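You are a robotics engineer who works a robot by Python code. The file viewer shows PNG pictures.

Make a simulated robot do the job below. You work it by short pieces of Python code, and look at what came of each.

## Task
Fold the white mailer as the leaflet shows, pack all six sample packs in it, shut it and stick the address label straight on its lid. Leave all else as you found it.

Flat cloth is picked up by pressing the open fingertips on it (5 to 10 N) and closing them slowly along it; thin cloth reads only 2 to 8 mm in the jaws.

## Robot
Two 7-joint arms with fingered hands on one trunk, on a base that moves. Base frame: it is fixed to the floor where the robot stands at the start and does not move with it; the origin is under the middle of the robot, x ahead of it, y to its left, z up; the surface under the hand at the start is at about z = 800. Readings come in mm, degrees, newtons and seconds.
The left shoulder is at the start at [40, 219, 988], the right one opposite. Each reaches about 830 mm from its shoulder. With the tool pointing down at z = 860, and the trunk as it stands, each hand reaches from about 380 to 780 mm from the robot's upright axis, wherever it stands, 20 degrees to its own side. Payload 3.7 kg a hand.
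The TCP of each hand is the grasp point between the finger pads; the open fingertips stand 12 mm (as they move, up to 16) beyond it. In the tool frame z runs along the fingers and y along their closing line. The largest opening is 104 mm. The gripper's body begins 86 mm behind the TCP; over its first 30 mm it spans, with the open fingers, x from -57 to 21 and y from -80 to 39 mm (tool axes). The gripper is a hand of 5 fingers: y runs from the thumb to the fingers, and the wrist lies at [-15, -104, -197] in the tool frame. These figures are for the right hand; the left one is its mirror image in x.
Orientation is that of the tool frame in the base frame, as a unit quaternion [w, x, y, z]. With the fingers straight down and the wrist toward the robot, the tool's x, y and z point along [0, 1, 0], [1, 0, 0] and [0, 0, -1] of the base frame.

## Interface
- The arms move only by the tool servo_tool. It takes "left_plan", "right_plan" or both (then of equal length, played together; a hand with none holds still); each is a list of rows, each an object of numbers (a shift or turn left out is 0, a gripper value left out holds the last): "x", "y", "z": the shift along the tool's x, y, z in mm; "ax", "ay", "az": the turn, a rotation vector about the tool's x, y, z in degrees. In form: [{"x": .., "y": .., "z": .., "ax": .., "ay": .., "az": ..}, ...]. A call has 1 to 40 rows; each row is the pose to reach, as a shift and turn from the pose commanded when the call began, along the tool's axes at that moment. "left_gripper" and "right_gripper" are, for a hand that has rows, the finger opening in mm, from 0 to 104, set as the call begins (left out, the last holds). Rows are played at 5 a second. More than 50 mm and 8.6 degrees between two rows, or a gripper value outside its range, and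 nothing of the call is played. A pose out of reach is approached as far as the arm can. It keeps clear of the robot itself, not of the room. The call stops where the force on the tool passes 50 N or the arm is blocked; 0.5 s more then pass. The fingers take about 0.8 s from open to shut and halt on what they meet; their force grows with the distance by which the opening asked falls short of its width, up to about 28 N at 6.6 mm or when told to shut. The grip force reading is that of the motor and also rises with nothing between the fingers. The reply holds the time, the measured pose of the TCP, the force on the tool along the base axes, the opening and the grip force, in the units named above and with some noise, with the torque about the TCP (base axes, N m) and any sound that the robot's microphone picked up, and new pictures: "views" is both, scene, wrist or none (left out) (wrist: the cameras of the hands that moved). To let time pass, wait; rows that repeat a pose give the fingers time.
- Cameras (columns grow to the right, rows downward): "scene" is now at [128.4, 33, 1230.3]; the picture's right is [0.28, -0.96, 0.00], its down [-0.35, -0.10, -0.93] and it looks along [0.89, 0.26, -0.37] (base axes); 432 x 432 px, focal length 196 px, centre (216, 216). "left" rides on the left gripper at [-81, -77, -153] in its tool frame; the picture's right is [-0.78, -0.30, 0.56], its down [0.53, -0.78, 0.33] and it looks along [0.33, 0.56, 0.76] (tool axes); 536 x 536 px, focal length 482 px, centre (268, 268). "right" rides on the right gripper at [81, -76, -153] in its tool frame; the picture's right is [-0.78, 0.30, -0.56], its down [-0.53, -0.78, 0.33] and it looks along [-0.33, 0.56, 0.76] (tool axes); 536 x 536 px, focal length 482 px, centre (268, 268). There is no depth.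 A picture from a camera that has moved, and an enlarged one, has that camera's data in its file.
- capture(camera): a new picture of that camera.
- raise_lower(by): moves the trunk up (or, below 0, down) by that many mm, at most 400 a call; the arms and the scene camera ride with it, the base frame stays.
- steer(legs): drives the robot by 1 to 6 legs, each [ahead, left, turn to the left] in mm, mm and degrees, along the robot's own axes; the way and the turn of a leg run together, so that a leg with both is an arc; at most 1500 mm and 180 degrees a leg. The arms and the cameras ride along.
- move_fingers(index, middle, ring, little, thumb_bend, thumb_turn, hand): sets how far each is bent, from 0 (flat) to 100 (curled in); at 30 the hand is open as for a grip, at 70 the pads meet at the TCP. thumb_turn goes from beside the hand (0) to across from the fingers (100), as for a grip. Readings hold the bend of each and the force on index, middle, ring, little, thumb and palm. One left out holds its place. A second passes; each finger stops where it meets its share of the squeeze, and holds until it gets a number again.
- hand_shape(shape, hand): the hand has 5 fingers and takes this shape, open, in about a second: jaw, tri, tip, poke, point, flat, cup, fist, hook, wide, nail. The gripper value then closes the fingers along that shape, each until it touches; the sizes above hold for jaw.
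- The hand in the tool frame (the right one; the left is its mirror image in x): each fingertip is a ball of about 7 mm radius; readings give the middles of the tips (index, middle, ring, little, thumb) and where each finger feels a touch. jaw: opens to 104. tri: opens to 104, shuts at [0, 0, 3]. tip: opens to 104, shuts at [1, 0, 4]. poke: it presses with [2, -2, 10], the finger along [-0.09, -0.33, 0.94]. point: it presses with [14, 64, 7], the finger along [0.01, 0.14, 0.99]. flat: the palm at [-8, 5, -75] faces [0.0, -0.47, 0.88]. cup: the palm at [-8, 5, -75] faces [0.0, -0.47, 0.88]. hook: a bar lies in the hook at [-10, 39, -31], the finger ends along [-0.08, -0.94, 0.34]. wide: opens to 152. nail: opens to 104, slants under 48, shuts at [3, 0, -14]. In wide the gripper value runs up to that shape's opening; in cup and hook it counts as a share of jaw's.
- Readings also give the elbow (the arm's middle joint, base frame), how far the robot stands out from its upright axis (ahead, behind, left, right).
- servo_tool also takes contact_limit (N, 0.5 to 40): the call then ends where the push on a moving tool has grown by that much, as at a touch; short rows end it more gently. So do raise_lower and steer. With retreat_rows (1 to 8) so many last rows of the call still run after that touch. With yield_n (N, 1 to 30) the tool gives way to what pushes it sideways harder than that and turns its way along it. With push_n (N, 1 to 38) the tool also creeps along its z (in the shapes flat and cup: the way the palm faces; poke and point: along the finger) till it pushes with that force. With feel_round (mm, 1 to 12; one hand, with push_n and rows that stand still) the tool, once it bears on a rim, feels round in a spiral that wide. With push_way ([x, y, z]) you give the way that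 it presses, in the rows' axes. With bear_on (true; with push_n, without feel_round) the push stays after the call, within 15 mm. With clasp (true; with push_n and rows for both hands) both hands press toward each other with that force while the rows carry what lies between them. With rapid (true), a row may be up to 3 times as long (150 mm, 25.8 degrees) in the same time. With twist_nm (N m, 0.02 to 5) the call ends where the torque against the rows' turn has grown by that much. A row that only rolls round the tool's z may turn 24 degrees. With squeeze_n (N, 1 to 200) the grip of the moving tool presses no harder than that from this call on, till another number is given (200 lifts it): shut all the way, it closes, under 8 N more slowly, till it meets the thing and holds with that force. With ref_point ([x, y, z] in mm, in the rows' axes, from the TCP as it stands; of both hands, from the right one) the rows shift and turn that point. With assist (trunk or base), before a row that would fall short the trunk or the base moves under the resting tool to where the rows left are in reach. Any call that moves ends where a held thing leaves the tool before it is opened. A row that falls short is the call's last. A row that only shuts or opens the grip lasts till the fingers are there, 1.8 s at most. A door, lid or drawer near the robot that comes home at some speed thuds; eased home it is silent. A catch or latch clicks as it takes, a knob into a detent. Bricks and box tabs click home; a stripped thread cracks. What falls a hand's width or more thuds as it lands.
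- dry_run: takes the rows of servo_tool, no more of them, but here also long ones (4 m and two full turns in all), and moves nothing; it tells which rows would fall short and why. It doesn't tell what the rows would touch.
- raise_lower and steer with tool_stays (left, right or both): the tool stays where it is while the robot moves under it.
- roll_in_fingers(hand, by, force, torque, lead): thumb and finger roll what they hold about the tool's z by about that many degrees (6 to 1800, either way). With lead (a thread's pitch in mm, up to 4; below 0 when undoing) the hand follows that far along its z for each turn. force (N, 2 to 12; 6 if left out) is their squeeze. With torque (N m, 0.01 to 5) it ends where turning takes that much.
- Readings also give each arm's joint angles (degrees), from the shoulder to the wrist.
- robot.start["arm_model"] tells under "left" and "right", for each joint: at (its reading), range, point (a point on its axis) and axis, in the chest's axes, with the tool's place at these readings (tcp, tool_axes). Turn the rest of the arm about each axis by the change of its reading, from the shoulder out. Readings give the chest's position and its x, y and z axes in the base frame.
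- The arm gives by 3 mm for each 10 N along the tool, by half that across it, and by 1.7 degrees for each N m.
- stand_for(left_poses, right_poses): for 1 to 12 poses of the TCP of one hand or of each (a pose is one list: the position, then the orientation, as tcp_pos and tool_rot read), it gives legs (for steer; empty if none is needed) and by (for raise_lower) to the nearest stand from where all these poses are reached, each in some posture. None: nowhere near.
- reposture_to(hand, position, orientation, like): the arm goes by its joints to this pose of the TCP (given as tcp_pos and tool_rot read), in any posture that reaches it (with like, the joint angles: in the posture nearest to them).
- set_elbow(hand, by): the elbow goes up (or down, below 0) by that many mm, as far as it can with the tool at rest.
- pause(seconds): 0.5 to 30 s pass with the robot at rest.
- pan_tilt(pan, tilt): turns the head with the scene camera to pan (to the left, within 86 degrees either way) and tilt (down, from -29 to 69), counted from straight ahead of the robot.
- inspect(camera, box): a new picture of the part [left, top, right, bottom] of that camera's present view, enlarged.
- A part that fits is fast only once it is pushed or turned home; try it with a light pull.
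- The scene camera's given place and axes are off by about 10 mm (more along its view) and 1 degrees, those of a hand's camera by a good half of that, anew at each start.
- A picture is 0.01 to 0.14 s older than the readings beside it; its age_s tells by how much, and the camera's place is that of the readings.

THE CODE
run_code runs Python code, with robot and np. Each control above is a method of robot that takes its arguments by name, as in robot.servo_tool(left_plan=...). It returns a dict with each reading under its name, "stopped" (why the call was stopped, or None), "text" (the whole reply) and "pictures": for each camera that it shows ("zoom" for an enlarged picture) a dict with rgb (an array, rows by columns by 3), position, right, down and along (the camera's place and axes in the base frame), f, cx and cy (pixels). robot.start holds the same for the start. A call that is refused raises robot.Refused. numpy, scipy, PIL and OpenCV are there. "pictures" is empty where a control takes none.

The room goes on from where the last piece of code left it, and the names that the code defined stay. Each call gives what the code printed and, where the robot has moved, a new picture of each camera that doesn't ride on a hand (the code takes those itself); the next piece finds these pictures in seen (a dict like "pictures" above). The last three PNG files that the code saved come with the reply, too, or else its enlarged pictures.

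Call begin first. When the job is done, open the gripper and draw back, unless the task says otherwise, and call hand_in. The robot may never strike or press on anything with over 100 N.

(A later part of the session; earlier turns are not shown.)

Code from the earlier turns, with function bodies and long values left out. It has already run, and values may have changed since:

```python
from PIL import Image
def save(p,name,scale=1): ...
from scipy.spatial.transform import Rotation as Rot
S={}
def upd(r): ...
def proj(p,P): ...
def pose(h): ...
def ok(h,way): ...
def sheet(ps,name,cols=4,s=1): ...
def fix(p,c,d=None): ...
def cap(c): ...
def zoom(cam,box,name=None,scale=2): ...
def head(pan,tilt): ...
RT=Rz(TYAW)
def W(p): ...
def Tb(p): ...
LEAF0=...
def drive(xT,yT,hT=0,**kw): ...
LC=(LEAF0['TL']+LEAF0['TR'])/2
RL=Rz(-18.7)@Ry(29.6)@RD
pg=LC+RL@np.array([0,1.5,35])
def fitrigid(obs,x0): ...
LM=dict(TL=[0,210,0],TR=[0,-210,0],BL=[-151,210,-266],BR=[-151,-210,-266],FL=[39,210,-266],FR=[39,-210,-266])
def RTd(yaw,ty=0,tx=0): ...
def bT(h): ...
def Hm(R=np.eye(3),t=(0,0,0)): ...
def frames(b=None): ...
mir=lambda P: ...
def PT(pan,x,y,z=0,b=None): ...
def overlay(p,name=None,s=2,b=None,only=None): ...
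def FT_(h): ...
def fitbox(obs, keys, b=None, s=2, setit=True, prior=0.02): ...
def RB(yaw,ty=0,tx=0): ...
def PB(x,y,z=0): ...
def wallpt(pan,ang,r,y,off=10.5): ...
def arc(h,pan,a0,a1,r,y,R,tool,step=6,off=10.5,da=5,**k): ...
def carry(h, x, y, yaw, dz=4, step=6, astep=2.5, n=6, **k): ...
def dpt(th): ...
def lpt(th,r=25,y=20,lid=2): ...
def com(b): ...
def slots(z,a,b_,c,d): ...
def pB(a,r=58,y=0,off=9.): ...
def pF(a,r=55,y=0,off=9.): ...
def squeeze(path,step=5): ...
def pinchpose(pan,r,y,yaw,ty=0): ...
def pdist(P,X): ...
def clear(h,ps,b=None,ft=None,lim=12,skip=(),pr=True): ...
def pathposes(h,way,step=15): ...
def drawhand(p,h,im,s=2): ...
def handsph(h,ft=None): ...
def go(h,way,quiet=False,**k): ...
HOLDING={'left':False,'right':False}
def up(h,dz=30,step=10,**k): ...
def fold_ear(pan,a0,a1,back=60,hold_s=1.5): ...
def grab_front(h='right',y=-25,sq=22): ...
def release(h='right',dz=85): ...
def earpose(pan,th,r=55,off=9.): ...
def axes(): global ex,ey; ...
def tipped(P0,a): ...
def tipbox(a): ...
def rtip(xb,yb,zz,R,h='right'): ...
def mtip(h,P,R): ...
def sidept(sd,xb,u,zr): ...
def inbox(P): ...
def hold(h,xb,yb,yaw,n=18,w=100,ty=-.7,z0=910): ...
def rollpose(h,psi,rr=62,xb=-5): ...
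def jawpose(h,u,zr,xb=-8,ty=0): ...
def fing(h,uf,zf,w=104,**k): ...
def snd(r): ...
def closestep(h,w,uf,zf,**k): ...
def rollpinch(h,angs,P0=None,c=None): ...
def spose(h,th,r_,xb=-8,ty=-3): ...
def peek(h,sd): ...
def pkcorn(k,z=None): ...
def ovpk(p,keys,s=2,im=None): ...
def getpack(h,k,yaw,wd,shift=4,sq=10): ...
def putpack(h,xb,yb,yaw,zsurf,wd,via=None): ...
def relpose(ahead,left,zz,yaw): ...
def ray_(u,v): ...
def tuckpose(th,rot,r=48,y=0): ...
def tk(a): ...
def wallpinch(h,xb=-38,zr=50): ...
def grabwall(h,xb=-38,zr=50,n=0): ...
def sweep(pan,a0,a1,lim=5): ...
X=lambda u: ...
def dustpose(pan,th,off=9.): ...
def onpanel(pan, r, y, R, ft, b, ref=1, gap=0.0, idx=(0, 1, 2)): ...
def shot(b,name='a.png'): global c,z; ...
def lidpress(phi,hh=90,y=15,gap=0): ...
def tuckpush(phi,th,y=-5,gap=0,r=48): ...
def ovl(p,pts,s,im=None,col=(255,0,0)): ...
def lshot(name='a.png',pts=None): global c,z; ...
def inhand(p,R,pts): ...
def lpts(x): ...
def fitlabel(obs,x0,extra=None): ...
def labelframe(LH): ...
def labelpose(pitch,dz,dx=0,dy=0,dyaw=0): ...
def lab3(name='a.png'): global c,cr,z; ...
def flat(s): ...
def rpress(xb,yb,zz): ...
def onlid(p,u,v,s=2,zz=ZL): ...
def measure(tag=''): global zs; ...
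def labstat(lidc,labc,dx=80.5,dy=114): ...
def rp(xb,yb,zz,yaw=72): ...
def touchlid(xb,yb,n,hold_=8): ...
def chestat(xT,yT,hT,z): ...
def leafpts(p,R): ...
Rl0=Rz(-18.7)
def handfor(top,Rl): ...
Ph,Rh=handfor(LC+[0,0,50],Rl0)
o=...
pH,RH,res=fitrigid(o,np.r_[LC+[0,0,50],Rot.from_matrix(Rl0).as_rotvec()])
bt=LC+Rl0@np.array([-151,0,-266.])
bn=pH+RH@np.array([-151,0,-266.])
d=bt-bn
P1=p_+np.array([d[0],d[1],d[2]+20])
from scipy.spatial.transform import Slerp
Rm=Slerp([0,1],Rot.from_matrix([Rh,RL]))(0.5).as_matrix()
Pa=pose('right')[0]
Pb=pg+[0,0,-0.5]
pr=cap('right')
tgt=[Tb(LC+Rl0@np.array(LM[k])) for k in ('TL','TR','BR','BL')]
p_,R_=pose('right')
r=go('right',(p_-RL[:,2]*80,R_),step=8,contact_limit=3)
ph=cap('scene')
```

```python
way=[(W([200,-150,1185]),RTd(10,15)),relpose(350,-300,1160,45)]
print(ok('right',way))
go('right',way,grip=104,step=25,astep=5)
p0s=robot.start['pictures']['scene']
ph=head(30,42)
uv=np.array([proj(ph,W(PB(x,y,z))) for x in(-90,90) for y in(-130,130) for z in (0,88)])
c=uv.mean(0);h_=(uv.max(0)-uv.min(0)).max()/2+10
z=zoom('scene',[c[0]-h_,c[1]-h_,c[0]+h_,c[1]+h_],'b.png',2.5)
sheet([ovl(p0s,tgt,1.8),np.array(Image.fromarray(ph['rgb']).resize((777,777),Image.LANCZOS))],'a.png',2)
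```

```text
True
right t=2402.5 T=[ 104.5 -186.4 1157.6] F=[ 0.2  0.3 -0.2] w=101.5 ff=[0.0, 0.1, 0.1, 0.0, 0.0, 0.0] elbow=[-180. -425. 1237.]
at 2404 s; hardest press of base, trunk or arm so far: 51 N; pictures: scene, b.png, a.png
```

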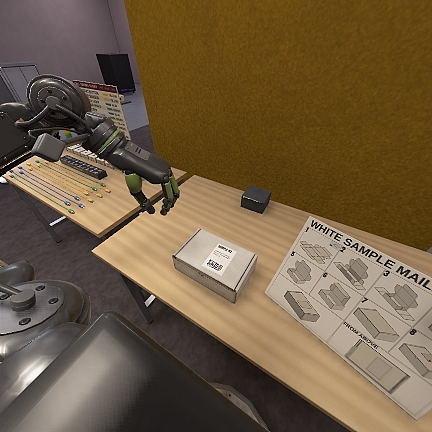

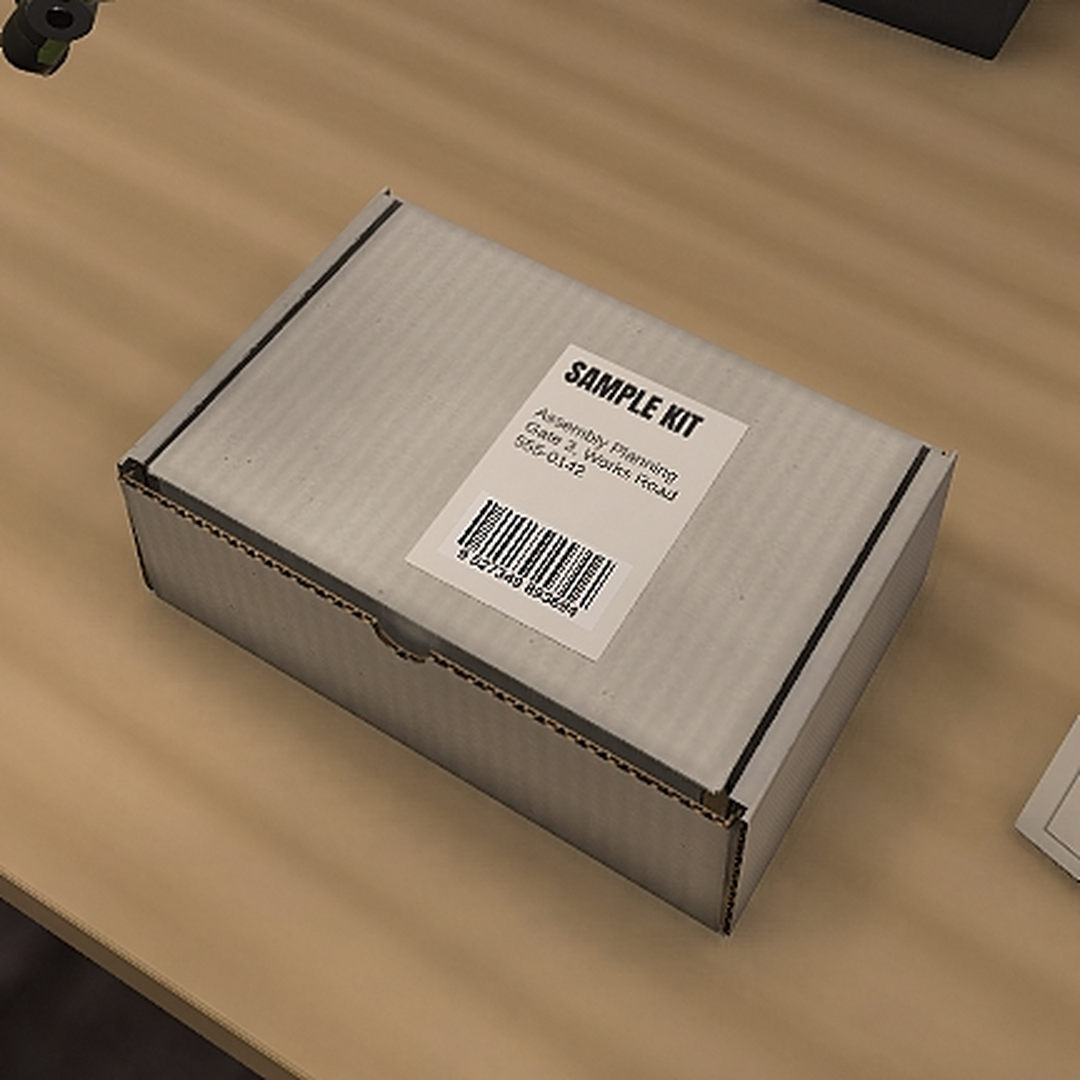

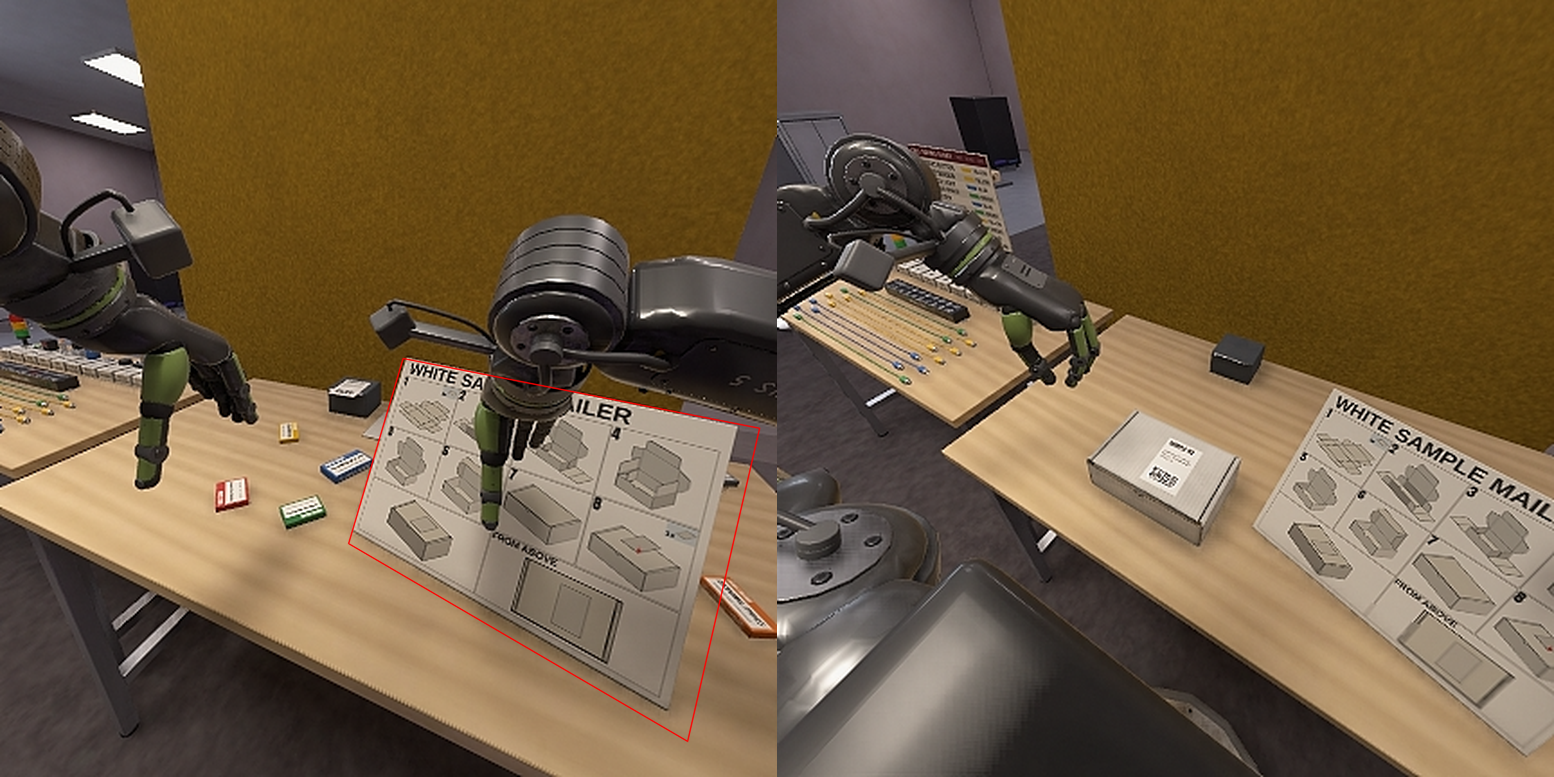

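```python
import copy
print({k:(v if k!='rgb' else None) for k,v in p0s.items()})
ps=fix(copy.deepcopy(p0s),'scene')
print({k:(v if k!='rgb' else None) for k,v in ps.items()})
im=ovl(ps,tgt,3)
im=ovl(ps,[[0,837,799.5],[0,-100,799.5]],3,im,(0,0,255))
im=ovl(ps,[[712,837,799.5],[712,-550,799.5],[300,-550,799.5],[712,-550,799.5]],3,im,(0,0,255))
save(im,'a.png');print(LEAF0)
```

```text
{'position': array([ 128.4,   33. , 1230.3]), 'right': array([ 0.3, -1. ,  0. ]), 'down': array([-0.4, -0.1, -0.9]), 'along': array([ 0.9,  0.3, -0.4]), 'f': 196.3, 'cx': 216.0, 'cy': 216.0, 'age_s': 0.034, 'rgb': None}
{'position': array([ 100.3,   27.3, 1234. ]), 'right': array([ 0.3, -1. ,  0. ]), 'down': array([-0.3, -0.1, -0.9]), 'along': array([ 0.9,  0.3, -0.4]), 'f': 196.3, 'cx': 216.0, 'cy': 216.0, 'age_s': 0.034, 'rgb': None, 'fixed': True}
{'TL': array([ 665.3,  164. , 1066. ]), 'TR': array([ 530.7, -233.9, 1066. ]), 'BL': array([520.5, 207. , 800. ]), 'BR': array([ 386.5, -190. ,  800. ])}
at 2404 s; hardest press of base, trunk or arm so far: 51 N; pictures: a.png
```

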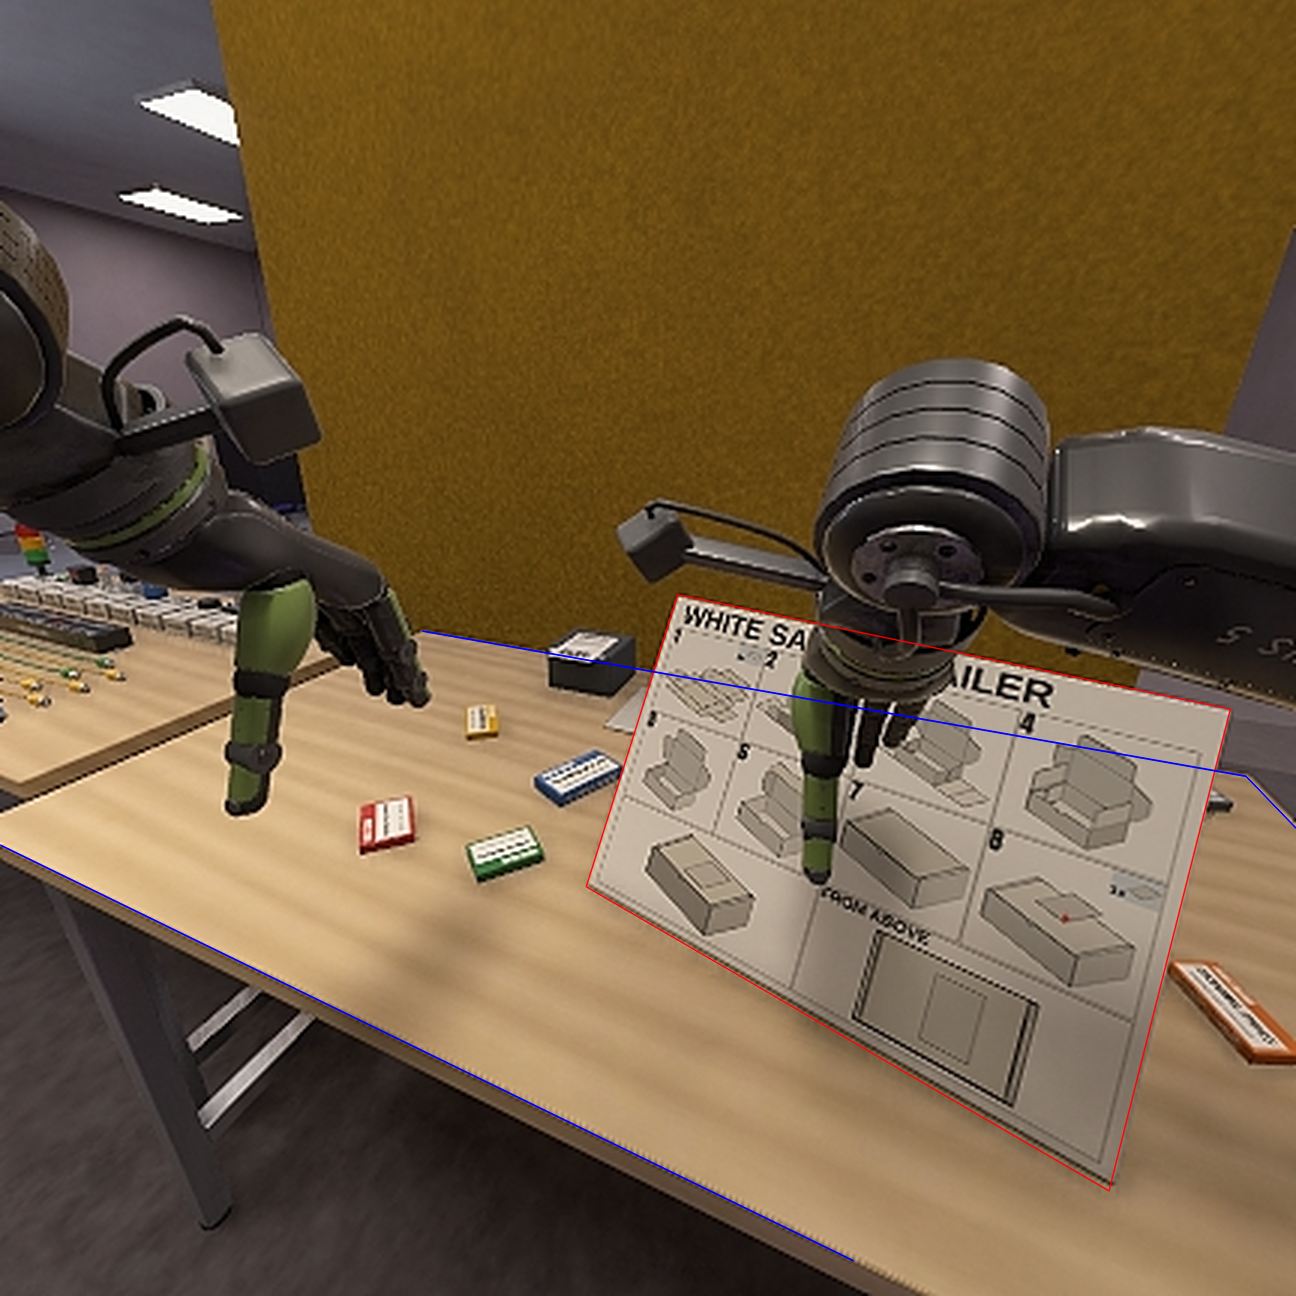

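```python
pl,Rl=pose('left')
go('left',(pl,Rl),grip=90,hold=4)
drive(-560,250)
r=upd(robot.raise_lower(by=-200));print(r['stopped'],bT('left'),bT('right'))
r=upd(robot.pause(seconds=10));snd(r)
ph=head(3,28)
uv=np.array([proj(ph,W(PB(x,y,z))) for x in(-90,90) for y in(-130,130) for z in (0,88)])
c=uv.mean(0);h_=(uv.max(0)-uv.min(0)).max()/2+6
z=zoom('scene',[c[0]-h_,c[1]-h_,c[0]+h_,c[1]+h_],'b.png',2.5)
save(ph,'a.png',2.5)
print(S['hardest press of base, trunk or arm so far'],S.get('stops so far'))
```

```text
left t=2406.3 T=[  43.6  419.7 1174.9] F=[ 0.2 -0.1  0.9] w=90.1 ff=[0.1, 0.0, 0.1, 0.0, 0.0, 0.0] elbow=[-242.  643. 1260.] 
robot T [-563.7  250.2] 1.2 None [433.0, 295.0, 604.0, 601.0]
None left t=2412.0 T=[-275.3  566.   975.7] F=[ 0.8 -0.  -0.6] w=90.1 ff=[0.0, 0.0, 0.1, 0.0, 0.0, 0.1] elbow=[-567.  783. 1063.]  right t=2412.0 T=[-205.7  -39.3  960. ] F=[ 0.5 -0.3  0.3] w=101.5 ff=[0.0, 0.0, 0.1, 0.1, 0.0, 0.0] elbow=[-488. -283. 1041.] 
51 N 1
at 2423 s; hardest press of base, trunk or arm so far: 51 N; pictures: scene, b.png, a.png
```

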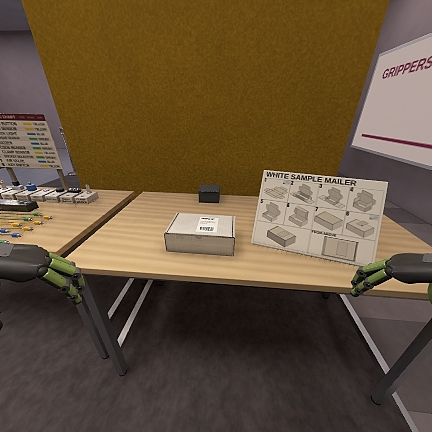

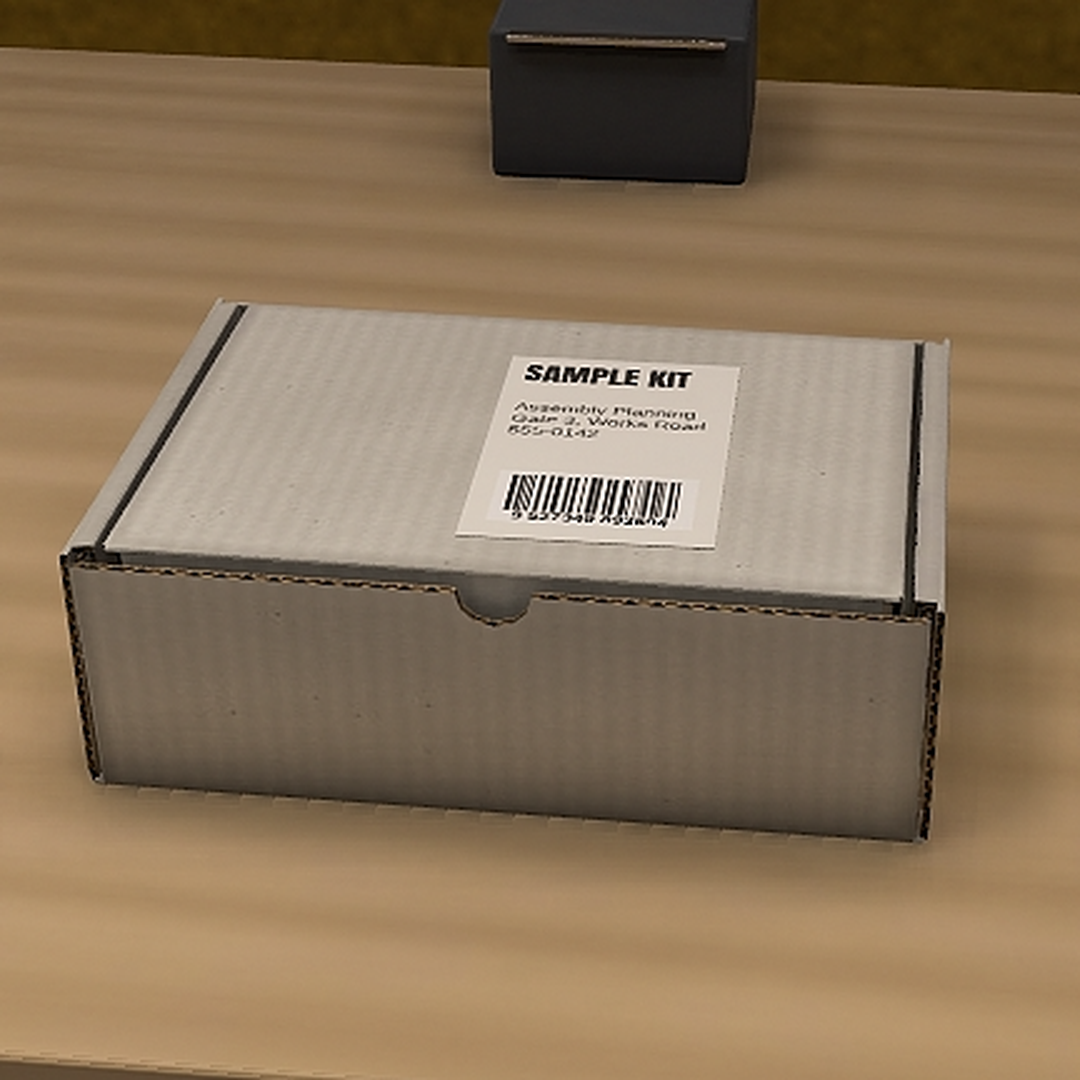

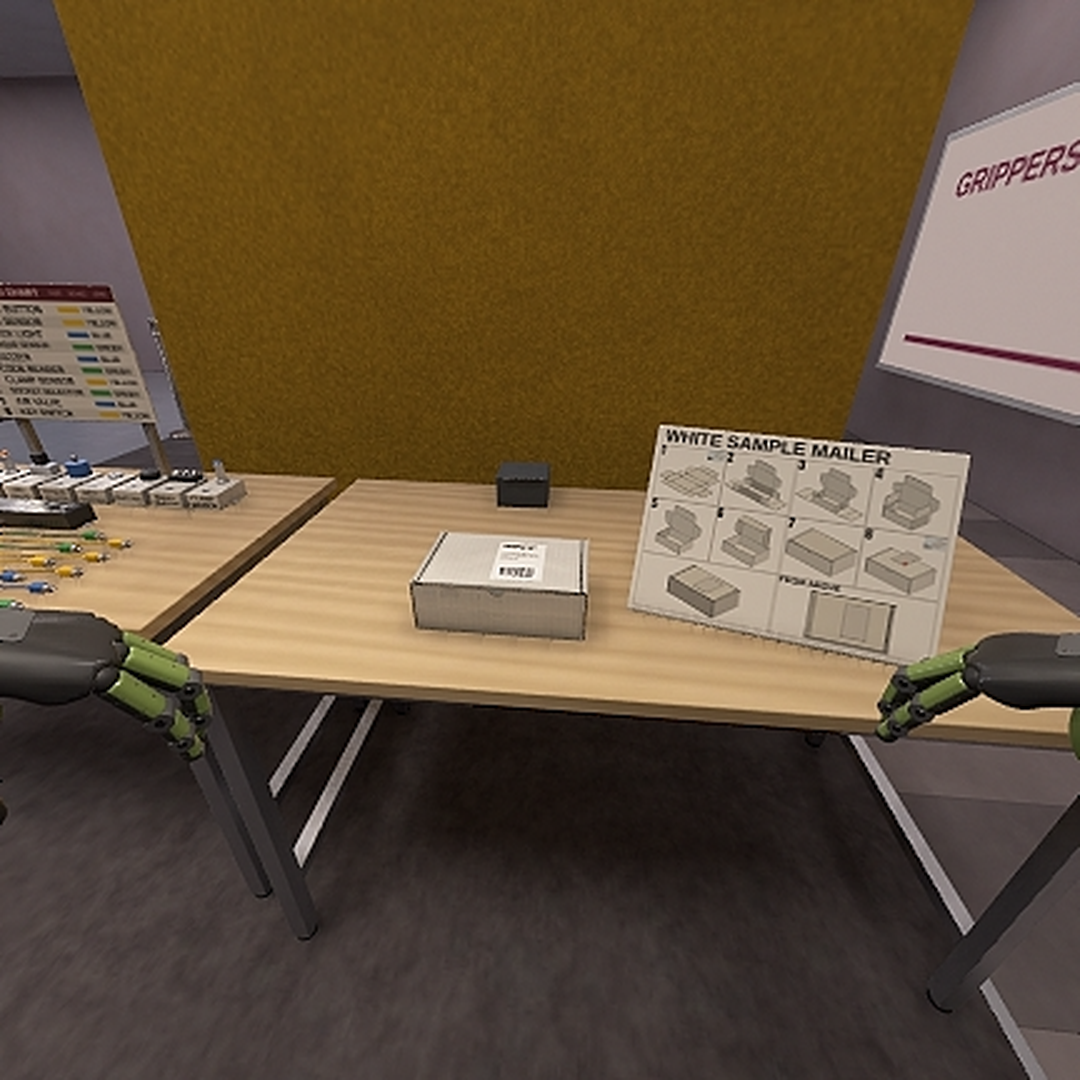

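Request:
hand_in()

```text
Handed in.
```

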